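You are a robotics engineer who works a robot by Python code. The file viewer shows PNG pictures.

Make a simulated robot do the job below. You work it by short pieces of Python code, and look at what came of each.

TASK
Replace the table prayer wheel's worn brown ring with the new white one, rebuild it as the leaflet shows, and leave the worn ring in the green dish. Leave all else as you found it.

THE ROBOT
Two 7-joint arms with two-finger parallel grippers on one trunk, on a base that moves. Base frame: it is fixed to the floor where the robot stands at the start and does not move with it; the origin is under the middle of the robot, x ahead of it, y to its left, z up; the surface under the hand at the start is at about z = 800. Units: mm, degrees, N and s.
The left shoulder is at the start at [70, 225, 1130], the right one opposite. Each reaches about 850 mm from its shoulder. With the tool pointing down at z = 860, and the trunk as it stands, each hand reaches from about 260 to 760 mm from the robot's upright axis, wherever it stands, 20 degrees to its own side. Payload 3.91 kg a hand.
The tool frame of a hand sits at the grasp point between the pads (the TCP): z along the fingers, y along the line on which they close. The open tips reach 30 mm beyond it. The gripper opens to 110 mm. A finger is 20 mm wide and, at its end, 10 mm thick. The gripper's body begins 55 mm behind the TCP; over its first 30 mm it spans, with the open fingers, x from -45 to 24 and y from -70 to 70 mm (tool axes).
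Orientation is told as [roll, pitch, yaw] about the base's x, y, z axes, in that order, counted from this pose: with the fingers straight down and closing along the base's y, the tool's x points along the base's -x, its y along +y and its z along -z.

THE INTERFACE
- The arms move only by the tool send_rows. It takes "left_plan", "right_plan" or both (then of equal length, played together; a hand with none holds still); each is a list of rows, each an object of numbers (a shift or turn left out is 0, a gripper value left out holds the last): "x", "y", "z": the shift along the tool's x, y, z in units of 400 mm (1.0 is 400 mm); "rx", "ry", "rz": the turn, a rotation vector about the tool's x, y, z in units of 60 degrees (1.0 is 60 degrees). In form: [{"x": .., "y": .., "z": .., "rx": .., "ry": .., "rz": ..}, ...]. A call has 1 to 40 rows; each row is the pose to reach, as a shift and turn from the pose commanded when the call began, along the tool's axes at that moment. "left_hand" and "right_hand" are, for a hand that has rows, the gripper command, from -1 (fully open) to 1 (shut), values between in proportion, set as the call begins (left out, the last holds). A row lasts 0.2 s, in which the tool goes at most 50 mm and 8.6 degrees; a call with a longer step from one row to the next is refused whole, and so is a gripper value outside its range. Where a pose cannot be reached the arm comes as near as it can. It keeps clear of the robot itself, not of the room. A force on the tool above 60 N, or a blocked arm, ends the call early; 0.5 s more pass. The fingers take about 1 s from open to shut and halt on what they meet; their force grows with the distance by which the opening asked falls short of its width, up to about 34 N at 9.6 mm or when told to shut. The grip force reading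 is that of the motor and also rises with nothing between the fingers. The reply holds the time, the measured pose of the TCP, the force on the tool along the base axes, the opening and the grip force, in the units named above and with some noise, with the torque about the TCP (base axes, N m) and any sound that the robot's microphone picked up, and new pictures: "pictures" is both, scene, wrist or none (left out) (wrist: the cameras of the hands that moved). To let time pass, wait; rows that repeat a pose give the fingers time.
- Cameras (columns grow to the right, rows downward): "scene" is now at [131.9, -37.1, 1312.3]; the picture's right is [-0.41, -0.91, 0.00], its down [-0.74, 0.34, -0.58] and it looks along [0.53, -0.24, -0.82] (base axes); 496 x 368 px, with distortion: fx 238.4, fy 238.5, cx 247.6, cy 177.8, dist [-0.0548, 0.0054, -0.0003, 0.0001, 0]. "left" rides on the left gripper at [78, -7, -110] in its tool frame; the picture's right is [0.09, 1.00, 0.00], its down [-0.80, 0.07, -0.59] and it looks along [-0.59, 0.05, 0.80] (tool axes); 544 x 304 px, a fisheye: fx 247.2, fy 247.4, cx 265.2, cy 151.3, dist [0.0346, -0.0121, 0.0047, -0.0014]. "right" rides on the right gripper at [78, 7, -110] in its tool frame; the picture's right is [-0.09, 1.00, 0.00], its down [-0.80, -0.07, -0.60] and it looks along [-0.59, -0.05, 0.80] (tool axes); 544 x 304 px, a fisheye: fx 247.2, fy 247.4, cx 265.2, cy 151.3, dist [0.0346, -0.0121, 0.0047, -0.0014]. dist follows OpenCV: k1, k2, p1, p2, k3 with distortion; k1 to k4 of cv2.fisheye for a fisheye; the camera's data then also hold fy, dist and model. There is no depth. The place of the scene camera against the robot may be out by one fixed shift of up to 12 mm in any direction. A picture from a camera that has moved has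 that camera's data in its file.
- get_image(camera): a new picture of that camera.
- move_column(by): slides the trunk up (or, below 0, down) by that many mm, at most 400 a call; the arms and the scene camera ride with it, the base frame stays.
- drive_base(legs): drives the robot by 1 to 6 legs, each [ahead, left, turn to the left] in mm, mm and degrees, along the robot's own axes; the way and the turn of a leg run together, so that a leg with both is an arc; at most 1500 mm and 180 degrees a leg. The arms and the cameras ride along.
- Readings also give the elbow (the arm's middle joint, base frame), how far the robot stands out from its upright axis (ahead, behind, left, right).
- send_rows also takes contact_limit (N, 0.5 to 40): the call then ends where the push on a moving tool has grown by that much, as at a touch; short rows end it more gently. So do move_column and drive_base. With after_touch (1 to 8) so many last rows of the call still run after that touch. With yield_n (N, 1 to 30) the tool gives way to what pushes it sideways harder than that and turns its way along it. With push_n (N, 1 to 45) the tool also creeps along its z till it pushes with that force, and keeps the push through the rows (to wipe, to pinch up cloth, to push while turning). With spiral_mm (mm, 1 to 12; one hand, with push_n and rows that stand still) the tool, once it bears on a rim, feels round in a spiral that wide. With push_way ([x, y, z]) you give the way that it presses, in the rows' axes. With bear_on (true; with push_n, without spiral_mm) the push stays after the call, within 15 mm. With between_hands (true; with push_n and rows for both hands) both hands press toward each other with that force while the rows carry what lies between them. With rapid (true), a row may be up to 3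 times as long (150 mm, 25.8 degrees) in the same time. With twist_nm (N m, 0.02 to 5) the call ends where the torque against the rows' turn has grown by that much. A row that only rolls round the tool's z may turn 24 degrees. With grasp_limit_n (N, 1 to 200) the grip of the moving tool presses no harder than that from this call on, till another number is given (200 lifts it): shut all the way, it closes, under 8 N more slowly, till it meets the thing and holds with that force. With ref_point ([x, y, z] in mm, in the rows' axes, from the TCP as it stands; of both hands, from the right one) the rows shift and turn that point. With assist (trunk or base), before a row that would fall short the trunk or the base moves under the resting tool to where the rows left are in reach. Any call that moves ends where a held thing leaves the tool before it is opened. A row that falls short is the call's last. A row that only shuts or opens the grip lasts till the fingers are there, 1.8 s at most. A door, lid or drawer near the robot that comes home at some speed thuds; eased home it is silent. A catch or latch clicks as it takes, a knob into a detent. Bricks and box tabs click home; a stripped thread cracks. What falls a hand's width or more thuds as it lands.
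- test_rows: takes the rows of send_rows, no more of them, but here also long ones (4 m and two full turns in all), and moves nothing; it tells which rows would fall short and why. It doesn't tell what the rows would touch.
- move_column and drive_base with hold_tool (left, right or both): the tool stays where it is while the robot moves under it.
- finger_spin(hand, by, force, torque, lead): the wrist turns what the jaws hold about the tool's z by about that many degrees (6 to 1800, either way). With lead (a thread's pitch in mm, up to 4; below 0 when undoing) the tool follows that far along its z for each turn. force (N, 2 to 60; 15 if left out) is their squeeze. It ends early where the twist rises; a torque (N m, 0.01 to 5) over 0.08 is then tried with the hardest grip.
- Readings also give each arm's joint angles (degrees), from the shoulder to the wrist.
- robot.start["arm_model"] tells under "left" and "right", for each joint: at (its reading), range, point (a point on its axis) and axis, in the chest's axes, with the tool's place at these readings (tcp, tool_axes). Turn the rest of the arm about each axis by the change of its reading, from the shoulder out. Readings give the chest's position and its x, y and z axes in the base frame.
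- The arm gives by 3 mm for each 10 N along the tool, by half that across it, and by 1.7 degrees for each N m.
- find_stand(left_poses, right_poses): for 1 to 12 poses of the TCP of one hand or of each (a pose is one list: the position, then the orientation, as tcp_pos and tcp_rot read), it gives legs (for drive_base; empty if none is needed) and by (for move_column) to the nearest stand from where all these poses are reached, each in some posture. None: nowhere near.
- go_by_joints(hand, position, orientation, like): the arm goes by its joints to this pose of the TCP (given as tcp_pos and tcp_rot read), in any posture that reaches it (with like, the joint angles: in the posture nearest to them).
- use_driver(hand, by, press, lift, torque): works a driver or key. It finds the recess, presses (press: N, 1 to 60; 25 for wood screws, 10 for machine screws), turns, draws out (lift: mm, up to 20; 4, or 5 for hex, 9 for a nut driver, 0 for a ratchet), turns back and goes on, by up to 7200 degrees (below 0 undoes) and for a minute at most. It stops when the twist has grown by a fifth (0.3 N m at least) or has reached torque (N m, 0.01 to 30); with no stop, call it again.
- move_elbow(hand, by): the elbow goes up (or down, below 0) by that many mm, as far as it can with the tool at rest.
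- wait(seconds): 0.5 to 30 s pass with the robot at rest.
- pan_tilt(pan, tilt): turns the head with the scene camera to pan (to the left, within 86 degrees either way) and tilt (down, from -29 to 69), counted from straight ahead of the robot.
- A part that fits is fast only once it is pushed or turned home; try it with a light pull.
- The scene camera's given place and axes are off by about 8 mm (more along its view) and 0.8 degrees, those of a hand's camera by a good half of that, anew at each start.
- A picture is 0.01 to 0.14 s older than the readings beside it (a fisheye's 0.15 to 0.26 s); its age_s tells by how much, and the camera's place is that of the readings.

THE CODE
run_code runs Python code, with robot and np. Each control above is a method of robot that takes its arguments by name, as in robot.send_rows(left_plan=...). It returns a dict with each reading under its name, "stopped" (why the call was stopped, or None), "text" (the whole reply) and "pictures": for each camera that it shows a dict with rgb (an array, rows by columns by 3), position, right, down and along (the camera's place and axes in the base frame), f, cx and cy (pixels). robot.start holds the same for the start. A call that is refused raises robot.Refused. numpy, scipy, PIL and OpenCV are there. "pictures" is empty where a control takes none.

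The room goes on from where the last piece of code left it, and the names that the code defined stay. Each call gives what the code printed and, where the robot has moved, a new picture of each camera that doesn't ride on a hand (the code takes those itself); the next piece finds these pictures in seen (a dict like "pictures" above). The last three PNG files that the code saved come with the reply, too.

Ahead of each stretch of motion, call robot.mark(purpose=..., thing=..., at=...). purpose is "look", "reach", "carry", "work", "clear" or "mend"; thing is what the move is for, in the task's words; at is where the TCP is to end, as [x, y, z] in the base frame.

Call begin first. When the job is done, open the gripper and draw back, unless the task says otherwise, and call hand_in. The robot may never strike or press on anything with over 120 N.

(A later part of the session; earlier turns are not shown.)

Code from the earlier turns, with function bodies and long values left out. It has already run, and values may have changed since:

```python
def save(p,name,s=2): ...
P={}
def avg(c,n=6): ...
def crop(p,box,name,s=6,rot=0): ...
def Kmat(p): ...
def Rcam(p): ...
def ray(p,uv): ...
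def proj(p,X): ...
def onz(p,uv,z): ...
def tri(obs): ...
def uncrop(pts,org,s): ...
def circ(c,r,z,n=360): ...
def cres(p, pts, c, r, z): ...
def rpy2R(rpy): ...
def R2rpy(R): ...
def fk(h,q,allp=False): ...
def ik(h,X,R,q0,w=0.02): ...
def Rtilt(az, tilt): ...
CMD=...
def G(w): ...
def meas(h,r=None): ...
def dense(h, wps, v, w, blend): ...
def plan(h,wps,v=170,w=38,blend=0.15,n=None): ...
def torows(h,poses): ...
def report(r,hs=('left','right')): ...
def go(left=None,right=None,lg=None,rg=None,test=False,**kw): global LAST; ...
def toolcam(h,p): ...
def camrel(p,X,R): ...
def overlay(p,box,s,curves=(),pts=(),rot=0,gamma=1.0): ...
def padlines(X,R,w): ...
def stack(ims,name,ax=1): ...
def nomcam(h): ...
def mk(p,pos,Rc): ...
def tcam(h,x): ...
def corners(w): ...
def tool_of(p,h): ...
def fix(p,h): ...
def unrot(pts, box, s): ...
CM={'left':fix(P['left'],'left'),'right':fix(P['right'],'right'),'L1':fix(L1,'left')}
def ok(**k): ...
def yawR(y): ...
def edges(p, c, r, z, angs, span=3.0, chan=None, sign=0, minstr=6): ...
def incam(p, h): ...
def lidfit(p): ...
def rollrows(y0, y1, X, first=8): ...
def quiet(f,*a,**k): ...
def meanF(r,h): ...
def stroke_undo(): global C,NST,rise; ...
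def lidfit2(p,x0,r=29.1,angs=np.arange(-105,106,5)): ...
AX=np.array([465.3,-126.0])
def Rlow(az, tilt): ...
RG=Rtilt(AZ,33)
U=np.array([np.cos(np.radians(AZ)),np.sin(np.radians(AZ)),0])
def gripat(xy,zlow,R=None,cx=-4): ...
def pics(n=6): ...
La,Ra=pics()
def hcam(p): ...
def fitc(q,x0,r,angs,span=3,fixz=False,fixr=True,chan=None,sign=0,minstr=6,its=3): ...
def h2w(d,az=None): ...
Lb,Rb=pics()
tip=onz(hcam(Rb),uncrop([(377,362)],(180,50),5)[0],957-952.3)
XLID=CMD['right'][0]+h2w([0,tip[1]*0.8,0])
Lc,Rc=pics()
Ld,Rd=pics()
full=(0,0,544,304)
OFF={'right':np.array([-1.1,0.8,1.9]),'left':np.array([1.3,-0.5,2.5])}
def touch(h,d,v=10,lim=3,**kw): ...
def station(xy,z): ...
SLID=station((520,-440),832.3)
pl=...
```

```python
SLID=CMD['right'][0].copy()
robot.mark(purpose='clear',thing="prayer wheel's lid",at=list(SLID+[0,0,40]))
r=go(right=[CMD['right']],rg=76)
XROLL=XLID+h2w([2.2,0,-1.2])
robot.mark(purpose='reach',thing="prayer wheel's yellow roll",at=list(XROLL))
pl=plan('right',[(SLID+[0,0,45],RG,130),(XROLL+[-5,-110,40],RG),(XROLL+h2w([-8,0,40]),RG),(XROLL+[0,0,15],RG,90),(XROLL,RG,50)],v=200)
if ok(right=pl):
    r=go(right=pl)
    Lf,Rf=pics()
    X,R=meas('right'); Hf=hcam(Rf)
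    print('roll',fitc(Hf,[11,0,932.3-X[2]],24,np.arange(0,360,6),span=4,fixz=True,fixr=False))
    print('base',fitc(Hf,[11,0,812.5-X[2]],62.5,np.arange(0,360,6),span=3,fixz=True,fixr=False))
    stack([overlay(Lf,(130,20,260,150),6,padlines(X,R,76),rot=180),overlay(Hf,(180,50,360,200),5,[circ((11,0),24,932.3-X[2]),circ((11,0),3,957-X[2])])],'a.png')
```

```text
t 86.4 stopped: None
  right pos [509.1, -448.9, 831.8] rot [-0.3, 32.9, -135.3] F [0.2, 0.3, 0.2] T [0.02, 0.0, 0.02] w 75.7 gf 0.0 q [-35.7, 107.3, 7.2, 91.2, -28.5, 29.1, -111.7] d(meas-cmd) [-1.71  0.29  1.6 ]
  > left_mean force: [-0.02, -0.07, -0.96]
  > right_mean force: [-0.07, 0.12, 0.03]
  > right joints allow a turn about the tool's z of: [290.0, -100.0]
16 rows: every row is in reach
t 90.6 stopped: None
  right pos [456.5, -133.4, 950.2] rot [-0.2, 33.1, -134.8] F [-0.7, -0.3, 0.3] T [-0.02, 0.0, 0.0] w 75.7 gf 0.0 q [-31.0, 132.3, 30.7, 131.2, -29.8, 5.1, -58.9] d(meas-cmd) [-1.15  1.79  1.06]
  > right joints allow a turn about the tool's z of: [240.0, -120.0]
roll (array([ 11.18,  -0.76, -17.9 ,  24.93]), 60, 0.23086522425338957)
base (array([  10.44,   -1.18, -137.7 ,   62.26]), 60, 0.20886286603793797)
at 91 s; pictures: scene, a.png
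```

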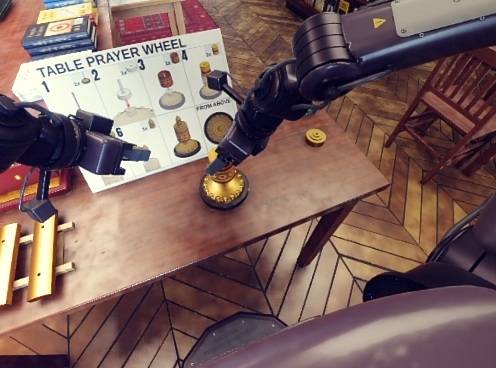

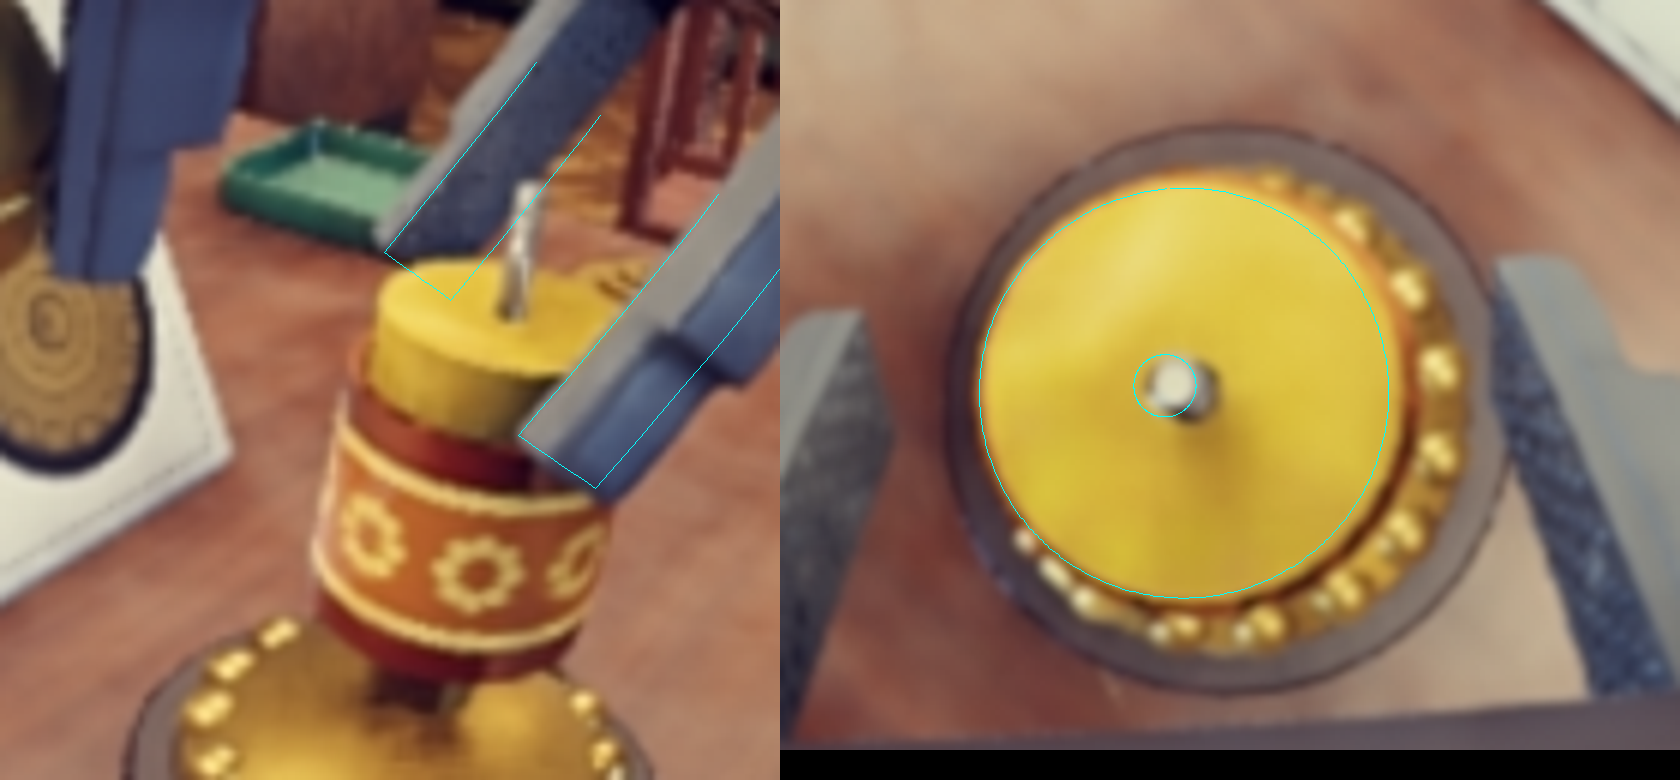

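```python
XROLL=CMD['right'][0]+h2w([0,-0.9,0.7])
r=go(right=[(XROLL,RG)]*2,rg=0,grasp_limit_n=25)
Lg,Rg=pics()
print(r['right_gripper_width'])
if 44<r['right_gripper_width']<52:
    robot.mark(purpose='carry',thing="prayer wheel's yellow roll",at=list(station((520,-330),880)))
    r=go(right=plan('right',[(XROLL+[0,0,93],RG)],v=30),contact_limit=8)
Lh,Rh=pics()
stack([overlay(Lg,(130,20,260,200),5,rot=180),overlay(Lh,(130,20,260,200),5,rot=180)],'a.png')
stack([overlay(Rg,(190,50,350,200),5),overlay(Rh,(190,50,350,200),5)],'b.png')
```

```text
t 91.5 stopped: None
  right pos [456.2, -135.4, 952.3] rot [0.1, 33.1, -134.9] F [0.2, -0.7, 0.5] T [-0.02, 0.01, 0.0] w 55.2 gf 0.1 q [-30.7, 132.2, 30.6, 131.3, -29.9, 5.0, -59.0] d(meas-cmd) [-2.09  0.43  2.46]
  > right joints allow a turn about the tool's z of: [240.0, -120.0]
55.2
at 92 s; pictures: scene, a.png, b.png
```

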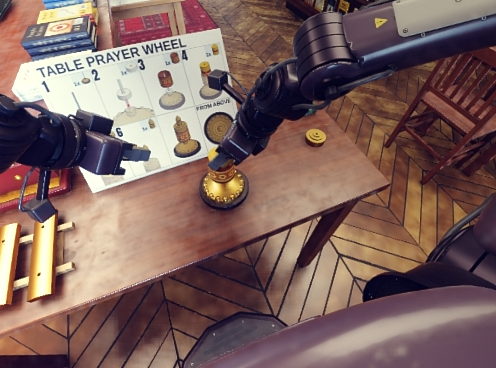

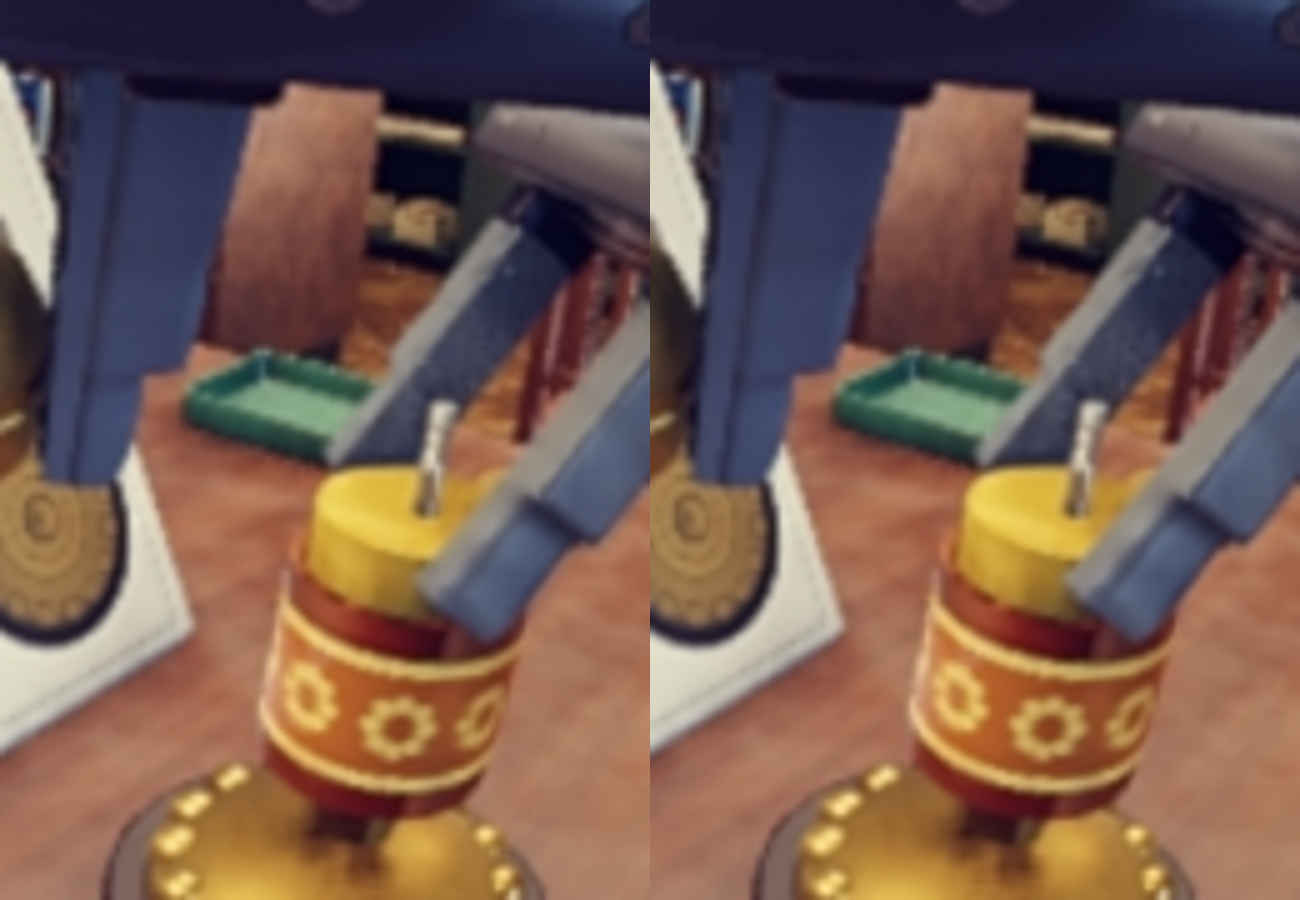

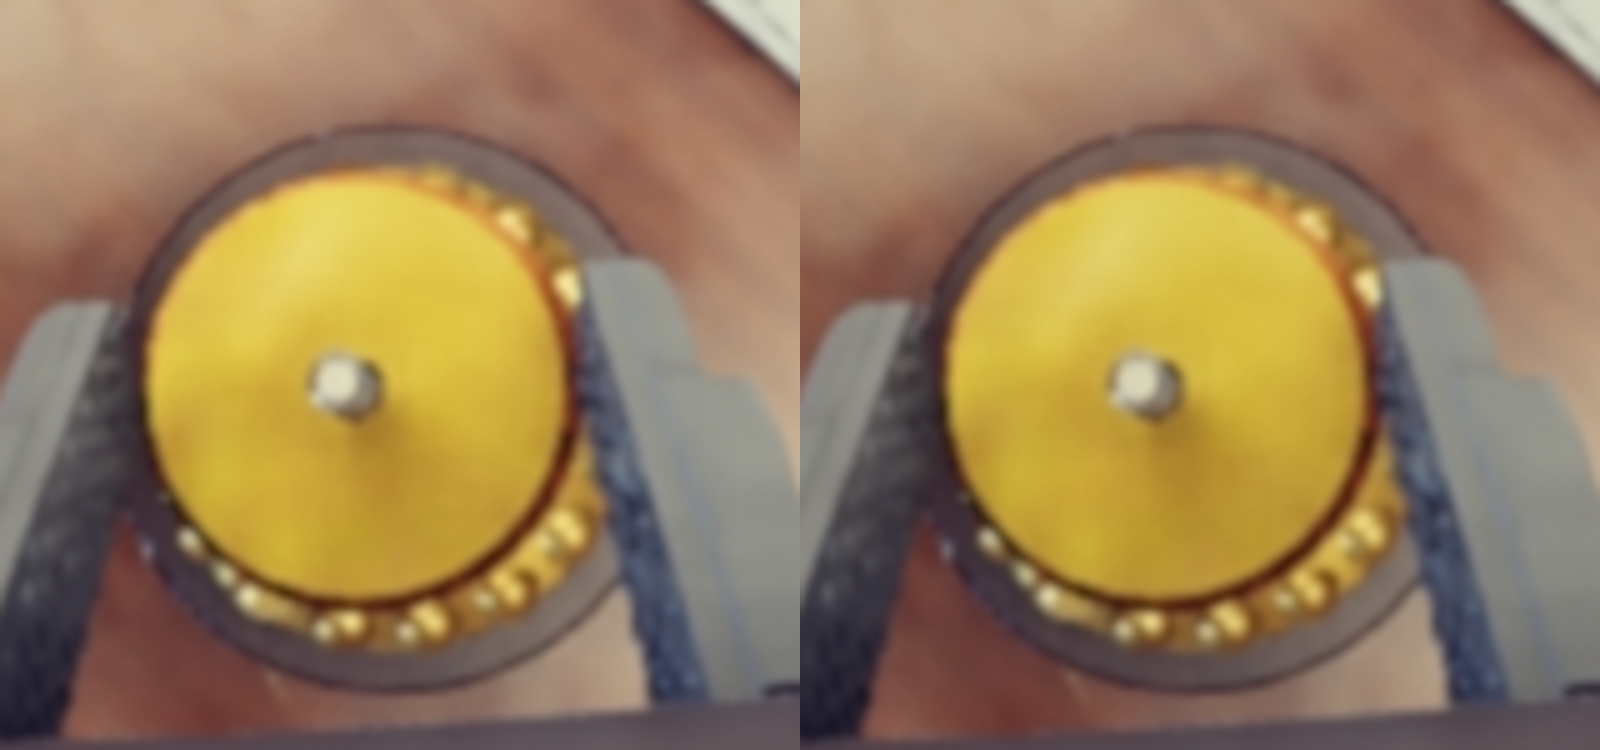

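```python
r=go(right=[CMD['right']],rg=0,grasp_limit_n=25)
Lg,Rg=pics()
if 44<r['right_gripper_width']<52 and r['right_finger_force']>10:
    robot.mark(purpose='carry',thing="prayer wheel's yellow roll",at=list(station((520,-330),880)))
    r=go(right=plan('right',[(XROLL+[0,0,93],RG)],v=30),contact_limit=8)
Lh,Rh=pics()
stack([overlay(Lg,(130,20,260,200),5,rot=180),overlay(Lh,(130,20,260,200),5,rot=180)],'a.png')
stack([overlay(Rg,(190,50,350,200),5),overlay(Rh,(190,50,350,200),5)],'b.png')
```

```text
t 92.0 stopped: None
  right pos [456.3, -135.5, 952.2] rot [0.0, 33.1, -135.0] F [-0.3, 0.3, 0.1] T [-0.01, 0.03, 0.0] w 48.7 gf 21.9 q [-30.7, 132.2, 30.6, 131.2, -29.9, 5.1, -59.0] d(meas-cmd) [-1.99  0.33  2.36]
  > left_mean force: [-0.09, -0.3, -0.89]
  > right_mean force: [0.12, -0.17, 0.7]
  > right joints allow a turn about the tool's z of: [240.0, -120.0]
t 96.5 stopped: None
  right pos [457.7, -136.2, 1042.8] rot [0.0, 33.1, -135.0] F [0.2, 0.7, -1.1] T [0.02, -0.01, -0.02] w 48.7 gf 22.5 q [-18.6, 131.0, 36.1, 128.9, -37.9, 19.9, -54.3] d(meas-cmd) [-0.59 -0.37 -0.04]
  > right joints allow a turn about the tool's z of: [230.0, -120.0]
at 97 s; pictures: scene, a.png, b.png
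```

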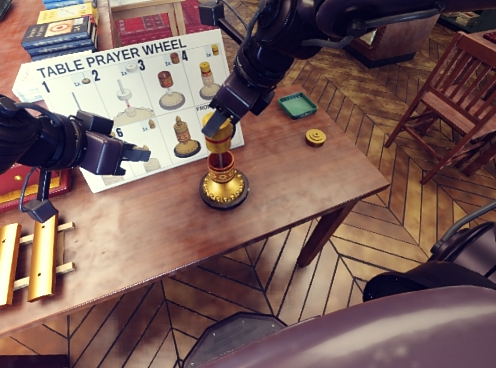

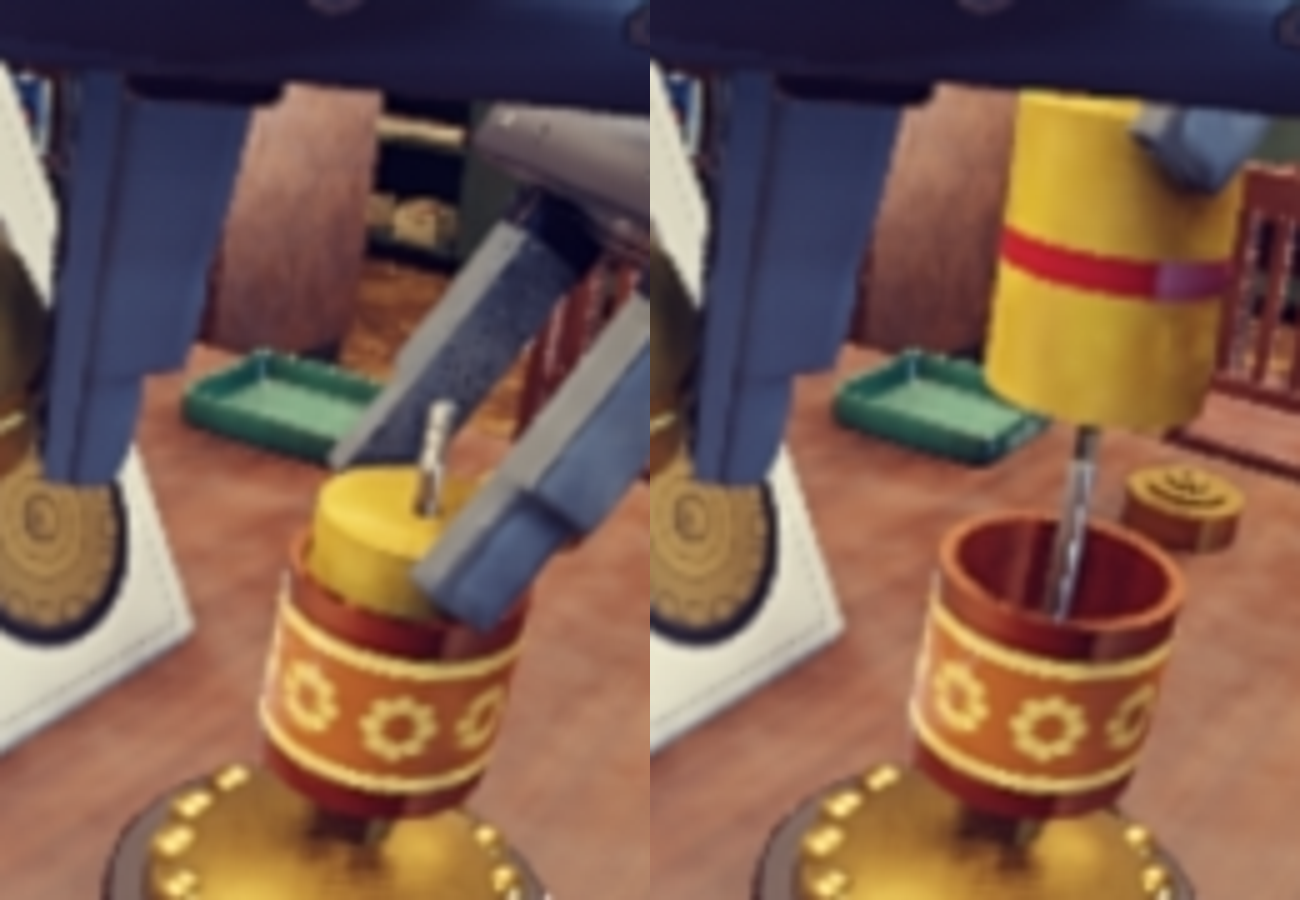

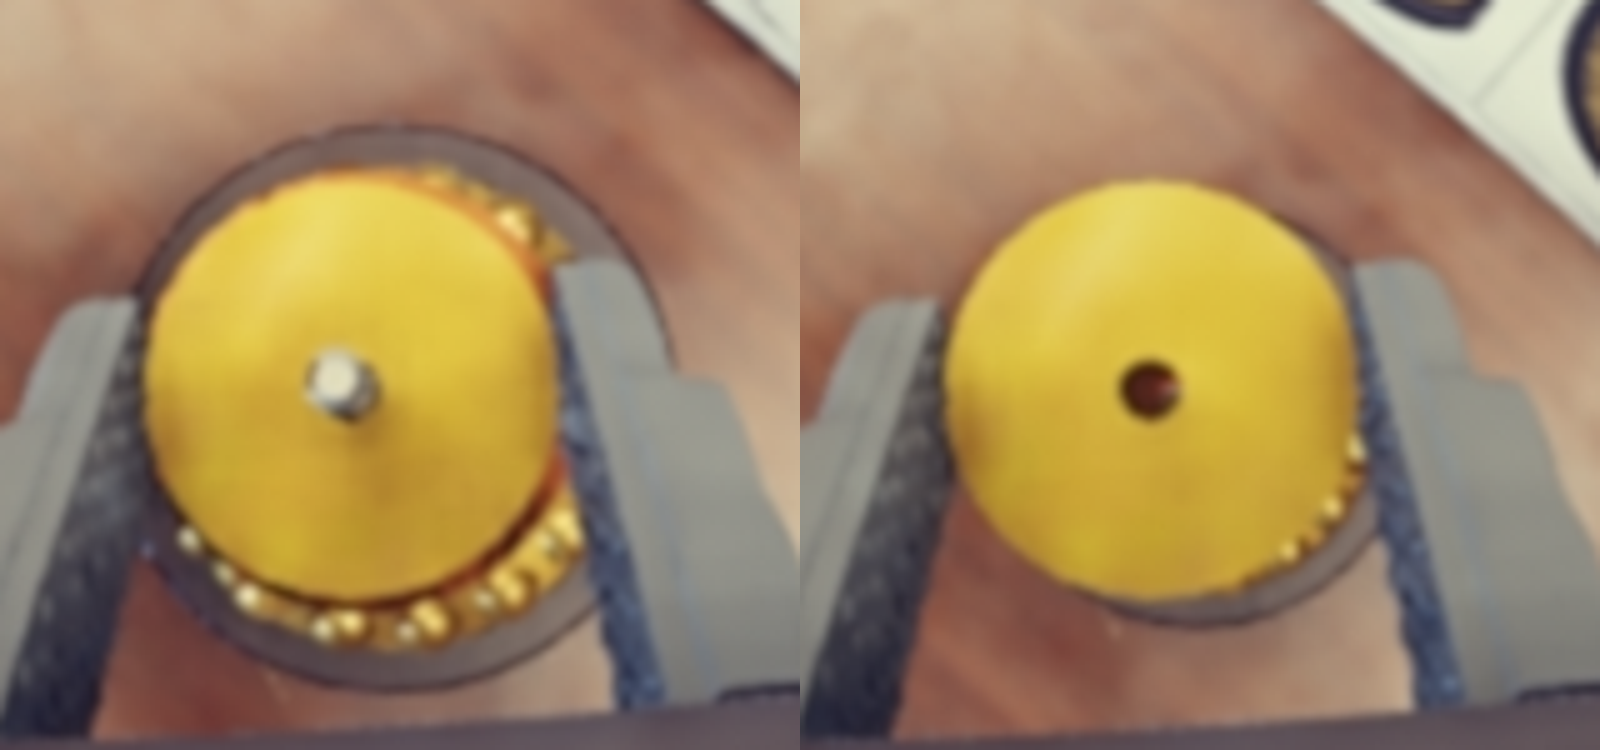

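```python
SROLL=np.r_[np.array([520,-330])-11*U[:2],878.6]
pl=plan('right',[(XROLL+[0,0,112],RG,100),(np.r_[XROLL[:2]+[10,-80],1055],RG),(SROLL+[-3,12,65],RG),(SROLL+[0,0,25],RG,110),(SROLL+[0,0,6],RG,50)],v=180)
if ok(right=pl):
    r=go(right=pl)
    r=touch('right',[0,0,-14],v=8,lim=2.5)
    print(CMD['right'][0])
    Li,Ri=pics(3)
    stack([overlay(Ri,(150,30,400,220),4),overlay(Li,(130,60,260,160),7,rot=180)],'a.png')
```

```text
15 rows: every row is in reach
t 100.4 stopped: None
  right pos [512.1, -336.8, 884.9] rot [-0.1, 33.1, -135.0] F [-0.7, 0.7, -2.5] T [0.01, 0.02, 0.01] w 48.7 gf 22.8 q [-28.6, 112.4, 10.0, 108.1, -30.9, 19.3, -97.1] d(meas-cmd) [-0.12  0.98  0.3 ]
  > right joints allow a turn about the tool's z of: [280.0, -100.0]
t 102.2 stopped: stopped in row 7 (right hand): the force on the tool changed by as much as was asked; the commanded pose now lies on the row's line, as far along as the tool got
  right pos [509.9, -335.6, 879.4] rot [-0.1, 33.1, -135.0] F [0.1, 0.4, -0.2] T [0.02, -0.02, 0.0] w 48.7 gf 21.9 q [-29.4, 112.3, 9.9, 108.4, -30.2, 18.6, -97.3] d(meas-cmd) [0. 0. 0.]
  > right joints allow a turn about the tool's z of: [280.0, -100.0]
  > stopped in row 7 (right hand): the force on the tool changed by as much as was asked; the commanded pose now lies on the row's line, as far along as the tool got
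[ 512.22 -337.78  877.55]
at 102 s; pictures: scene, a.png
```

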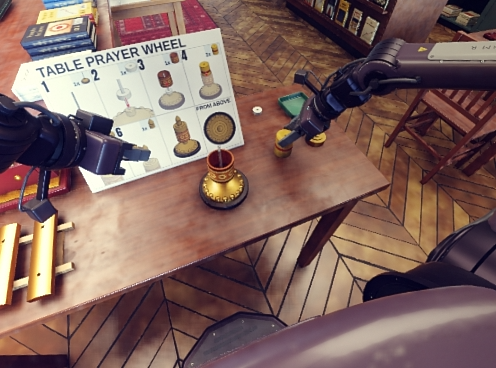

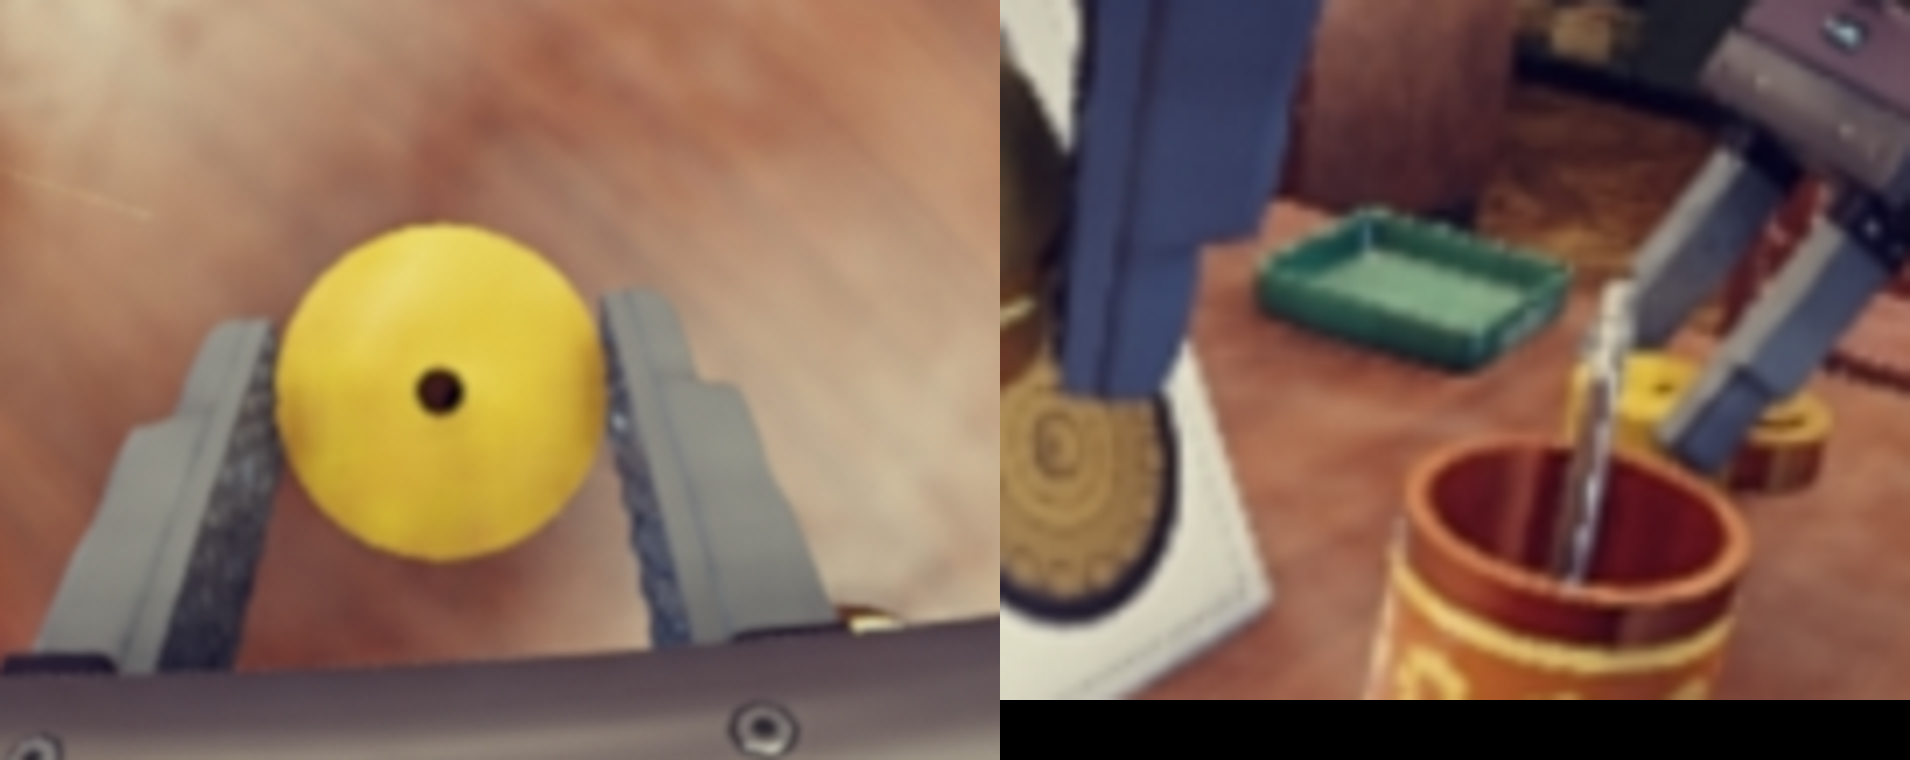

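```python
SROLL=CMD['right'][0].copy()
robot.mark(purpose='clear',thing="prayer wheel's yellow roll",at=list(SROLL+[0,0,40]))
r=go(right=[CMD['right']],rg=78)
XDRUM=np.r_[(XROLL+h2w([-2,0,0]))[:2],922.3]
robot.mark(purpose='reach',thing="prayer wheel's drum",at=list(XDRUM))
pl=plan('right',[(SROLL+[0,0,40],RG,130),(XDRUM+[-5,-110,55],RG),(XDRUM+h2w([-20,0,52]),RG),(XDRUM+[0,0,25],RG,100),(XDRUM,RG,60)],v=200)
if ok(right=pl):
    r=go(right=pl)
    Lj,Rj=pics()
    X,R=meas('right'); Hj=hcam(Rj)
    print('drum',fitc(Hj,[13,0,918.8-X[2]],28.5,np.arange(0,360,6),span=3,fixz=True,fixr=False))
    print('base',fitc(Hj,[13,0,812.5-X[2]],62.5,np.arange(0,360,6),span=3,fixz=True,fixr=False))
    stack([overlay(Lj,(130,20,260,150),6,padlines(X,R,78),rot=180),overlay(Hj,(170,50,370,200),5,[circ((13,0),28.5,918.8-X[2]),circ((13,0),3,957-X[2])])],'a.png')
```

```text
t 103.2 stopped: None
  right pos [510.3, -336.0, 879.1] rot [-0.2, 33.1, -135.0] F [0.1, 0.5, 0.4] T [0.01, -0.05, 0.05] w 77.8 gf 0.1 q [-29.6, 112.3, 10.0, 108.2, -30.1, 18.8, -97.2] d(meas-cmd) [-1.92  1.78  1.55]
  > left_mean force: [0.01, 0.18, -0.71]
  > right_mean force: [0.09, 0.2, 0.36]
  > right joints allow a turn about the tool's z of: [280.0, -100.0]
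14 rows: every row is in reach
t 107.2 stopped: None
  right pos [456.6, -137.3, 923.0] rot [0.1, 32.9, -135.0] F [1.0, 0.2, 0.4] T [0.01, 0.02, 0.03] w 77.8 gf 0.0 q [-35.0, 132.7, 28.9, 130.9, -27.1, 1.1, -61.2] d(meas-cmd) [-0.28 -0.06  0.7 ]
  > right joints allow a turn about the tool's z of: [240.0, -110.0]
drum (array([12.74,  1.17, -4.2 , 28.44]), 60, 0.21612145535361232)
base (array([  12.46,    0.69, -110.5 ,   61.77]), 59, 0.4838568795355392)
at 107 s; pictures: scene, a.png
```

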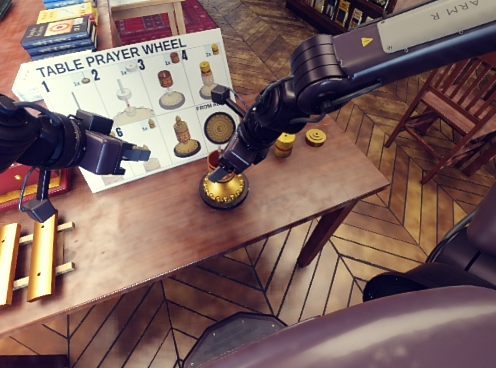

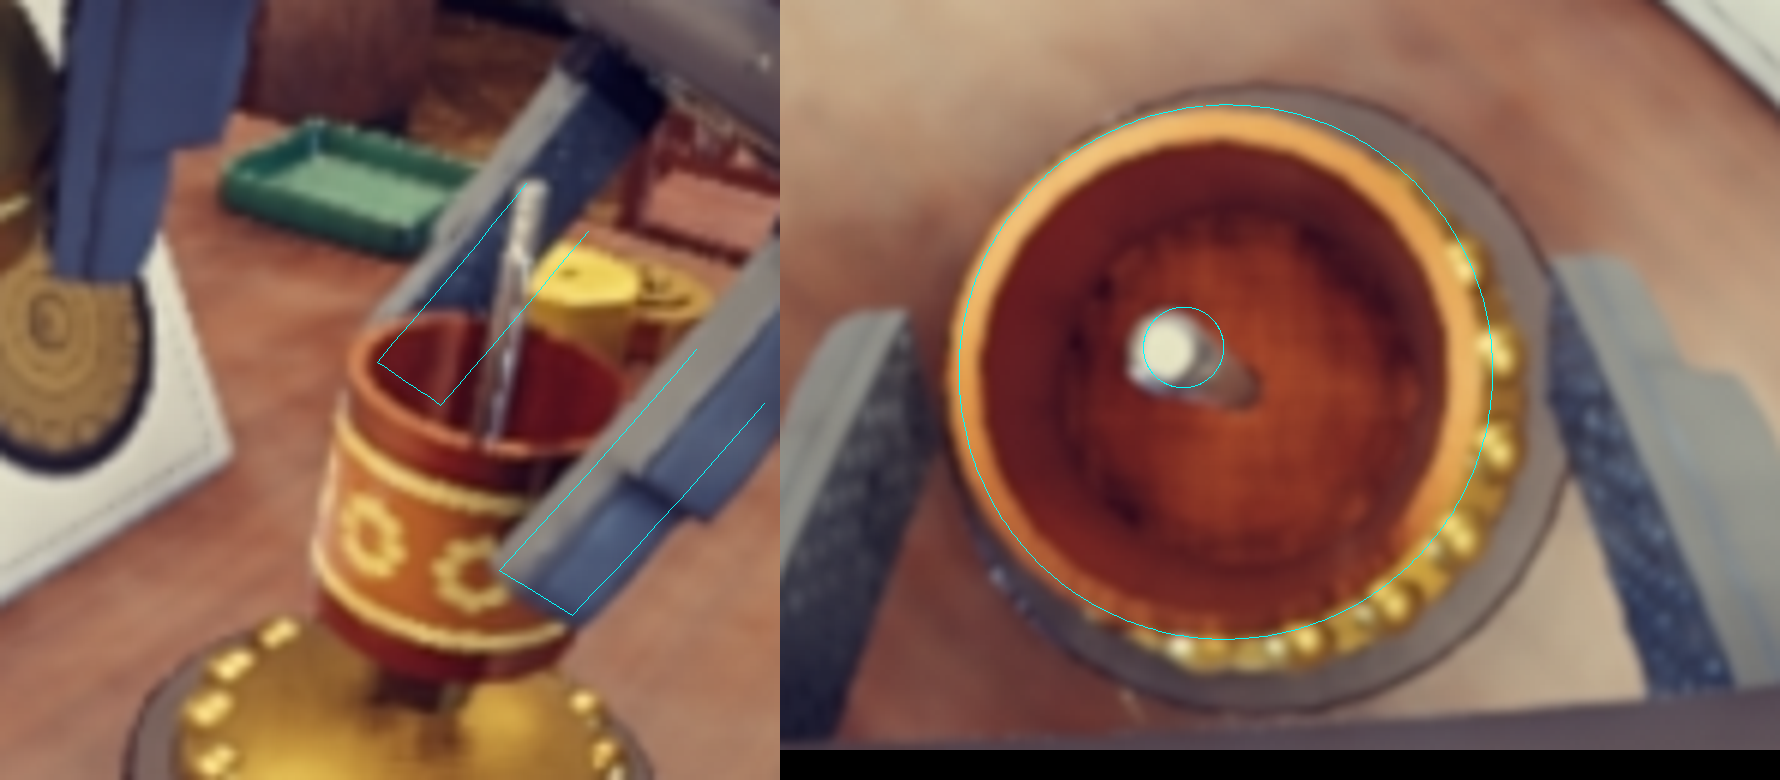

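```python
def grip(X,R,lim=25):
    r=go(right=[(X,R)]*4,rg=0,grasp_limit_n=lim)
    if r['right_finger_force']<0.6*lim: r=go(right=[CMD['right']],rg=0)
    return r
XDRUM=CMD['right'][0]+h2w([0,1.0,0])
r=grip(XDRUM,RG)
Lk,Rk=pics()
if 54<r['right_gripper_width']<60 and r['right_finger_force']>10:
    robot.mark(purpose='carry',thing="prayer wheel's drum",at=list(station((430,-270),855)))
    r=go(right=plan('right',[(XDRUM+[0,0,97],RG)],v=30),contact_limit=8)
Ll,Rl=pics()
stack([overlay(Lk,(130,20,260,200),5,rot=180),overlay(Ll,(130,20,260,200),5,rot=180)],'a.png')
stack([overlay(Rk,(190,50,350,200),5),overlay(Rl,(190,50,350,200),5)],'b.png')
overlay(Ll,(150,10,230,130),10,[circ(AX+[0.5,0],13,869),circ(AX+[0.5,0],13,859)],rot=180,gamma=0.8).save('c.png')
```

```text
t 108.9 stopped: None
  right pos [456.7, -135.6, 924.7] rot [-0.1, 32.7, -135.1] F [-0.2, -0.2, 0.9] T [-0.02, -0.01, -0.02] w 57.3 gf 20.3 q [-35.2, 133.3, 29.3, 130.7, -27.2, 1.4, -60.5] d(meas-cmd) [0.53 0.93 2.4 ]
  > left_mean force: [0.1, 0.28, -0.49]
  > right_mean force: [-0.16, -0.2, 0.23]
  > right joints allow a turn about the tool's z of: [240.0, -110.0]
t 113.7 stopped: None
  right pos [456.2, -135.1, 1020.5] rot [-0.2, 32.7, -135.1] F [0.4, -0.1, -2.2] T [0.0, 0.01, 0.02] w 57.2 gf 20.1 q [-21.1, 131.0, 35.0, 130.2, -36.6, 16.4, -54.8] d(meas-cmd) [0.03 1.43 1.2 ]
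  > right joints allow a turn about the tool's z of: [230.0, -120.0]
at 114 s; pictures: scene, a.png, b.png, c.png
```

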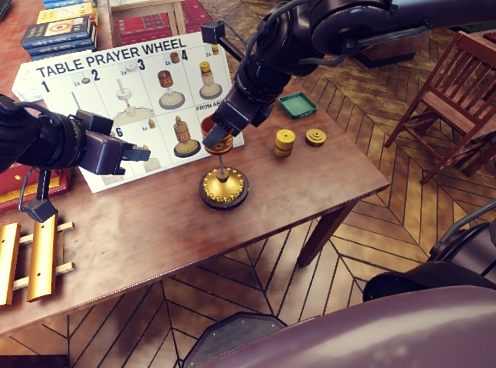

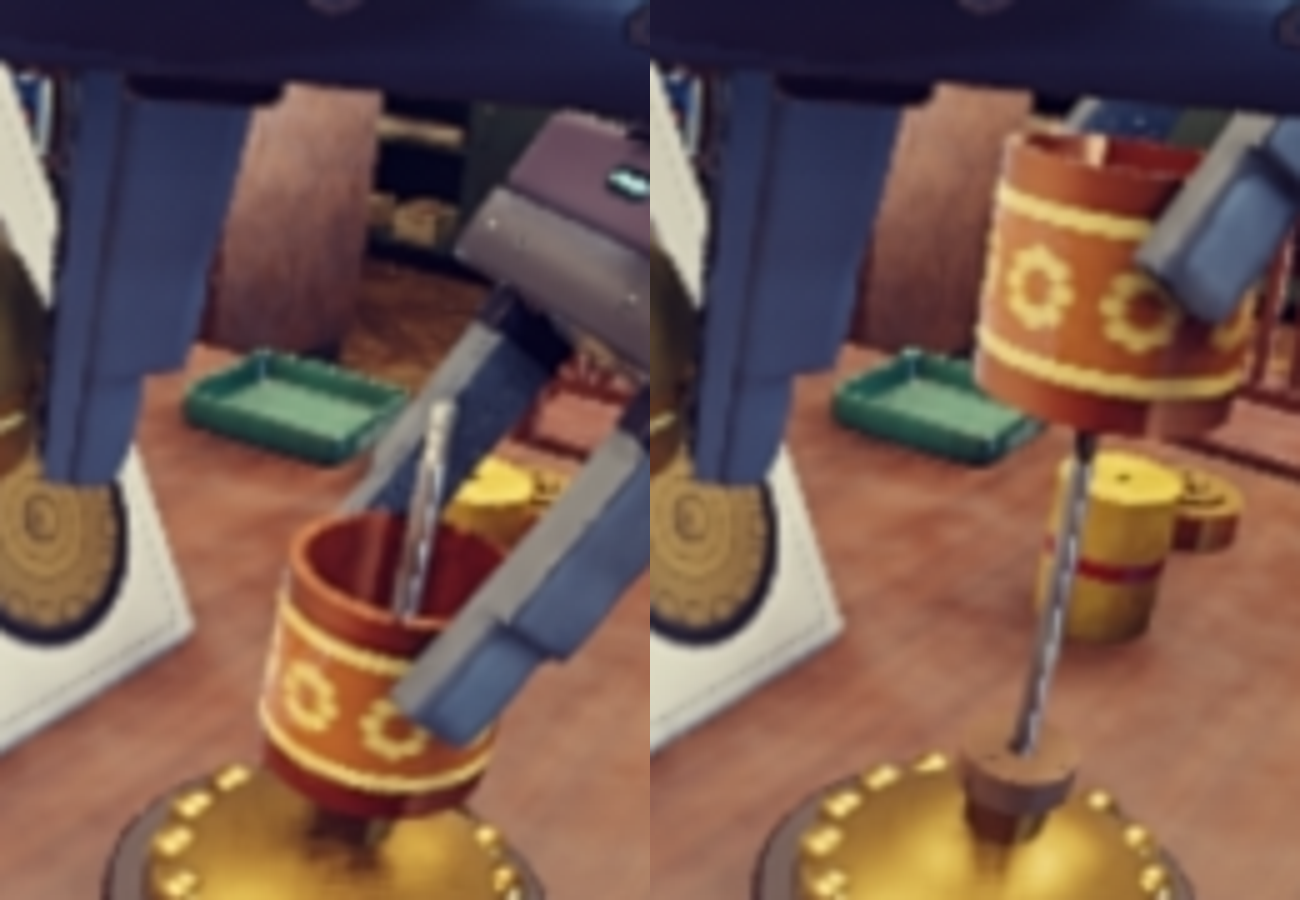

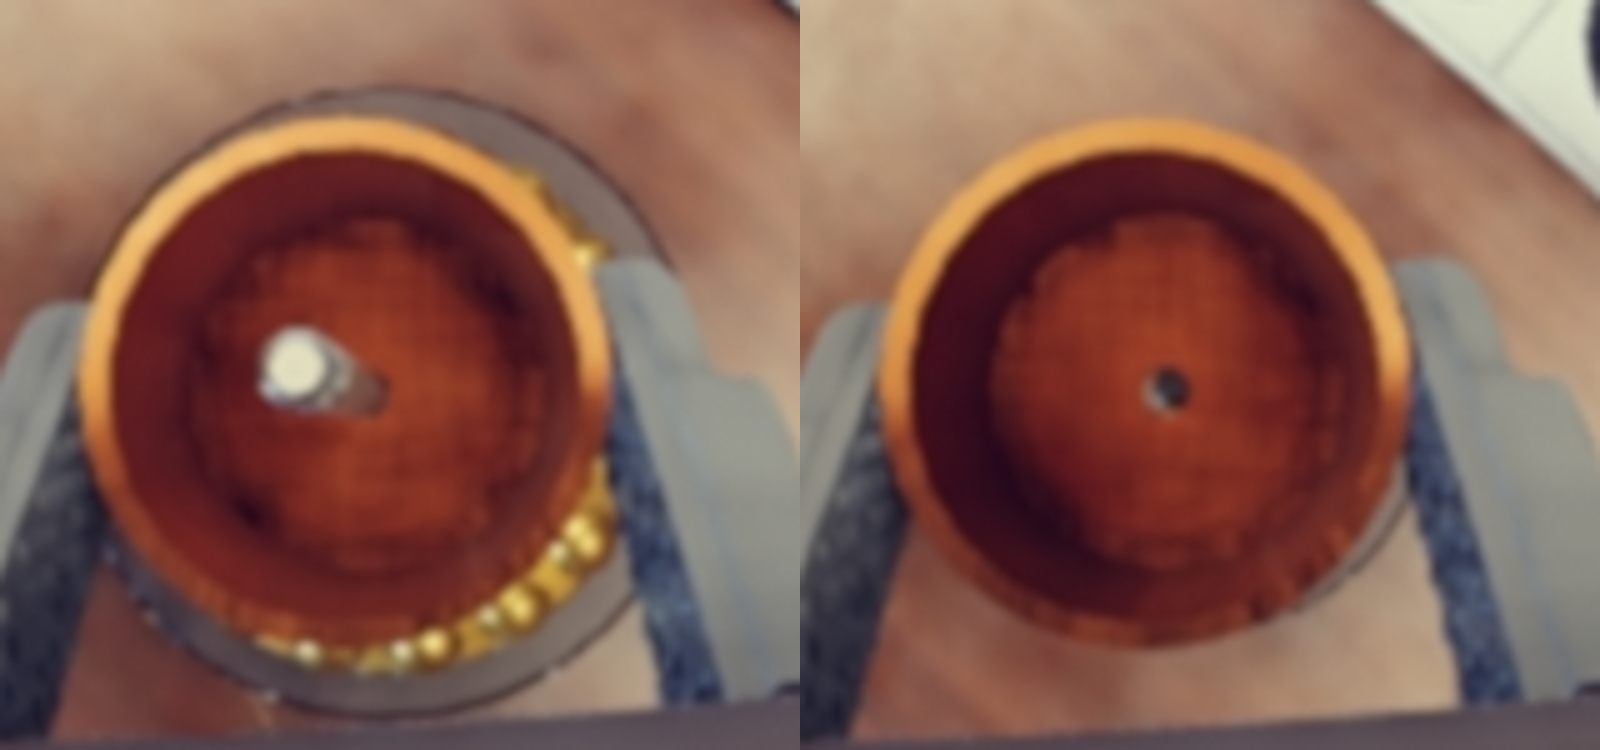

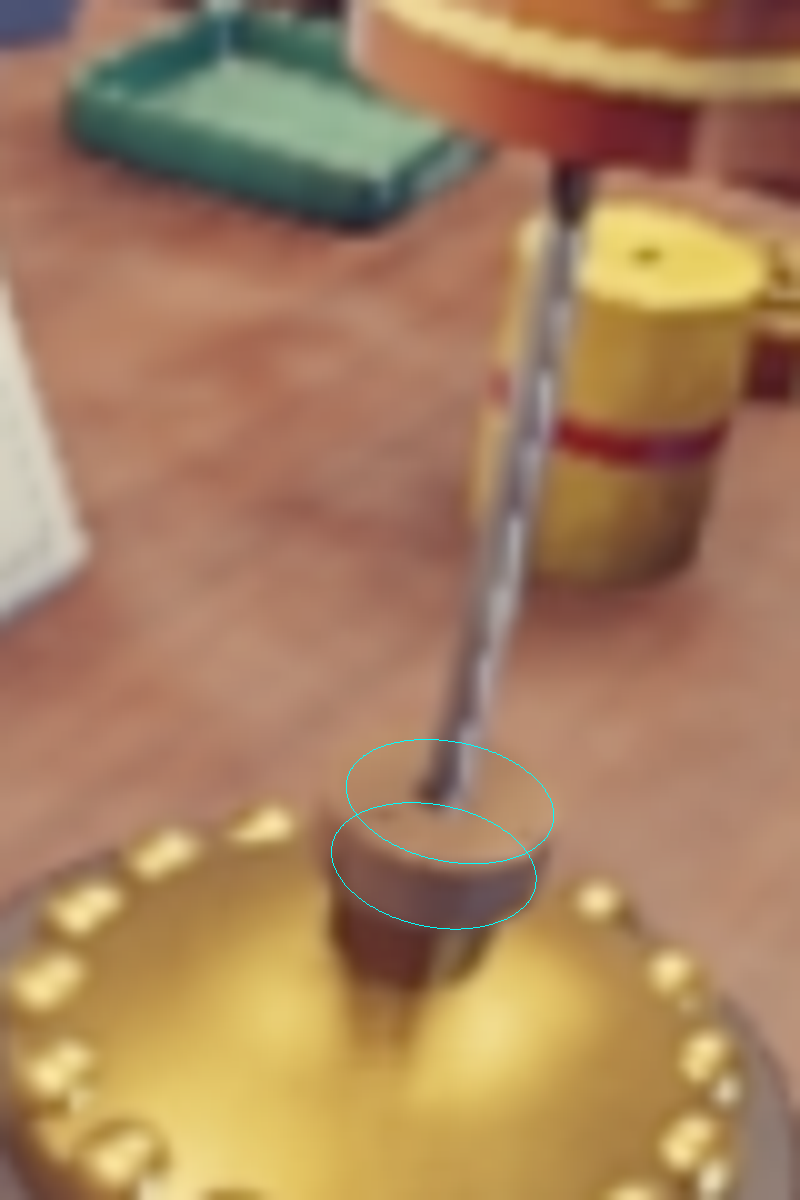

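```python
SDRUM=station((425,-275),853.7)
pl=plan('right',[(XDRUM+[0,0,114],RG,100),(np.r_[XDRUM[:2]+[-15,-65],1030],RG),(SDRUM+[3,8,75],RG),(SDRUM+[0,0,25],RG,110),(SDRUM+[0,0,5],RG,50)],v=180)
if ok(right=pl):
    r=go(right=pl)
    r=touch('right',[0,0,-13],v=8,lim=2.5)
    print(CMD['right'][0])
    Lm,Rm=pics(3)
    stack([overlay(Rm,(130,0,420,220),4),overlay(Lm,(110,20,240,150),6,rot=180)],'a.png')
```

```text
14 rows: every row is in reach
t 117.0 stopped: None
  right pos [413.8, -282.4, 860.5] rot [0.2, 33.2, -135.0] F [-0.5, -0.2, -2.5] T [-0.02, 0.02, -0.01] w 57.2 gf 19.6 q [13.7, 100.5, -30.3, 129.5, -38.1, 3.2, -99.7] d(meas-cmd) [-2.01  1.79  1.8 ]
  > right joints allow a turn about the tool's z of: [270.0, -80.0]
t 118.2 stopped: stopped in row 4 (right hand): the force on the tool changed by as much as was asked; the commanded pose now lies on the row's line, as far along as the tool got
  right pos [414.3, -283.0, 856.1] rot [0.2, 33.2, -135.0] F [-0.7, -0.4, -1.0] T [-0.03, 0.05, 0.01] w 57.2 gf 20.0 q [13.5, 100.4, -30.6, 129.4, -37.9, 3.1, -100.0] d(meas-cmd) [0. 0. 0.]
  > right joints allow a turn about the tool's z of: [270.0, -80.0]
  > stopped in row 4 (right hand): the force on the tool changed by as much as was asked; the commanded pose now lies on the row's line, as far along as the tool got
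[ 415.81 -284.19  854.45]
at 118 s; pictures: scene, a.png
```

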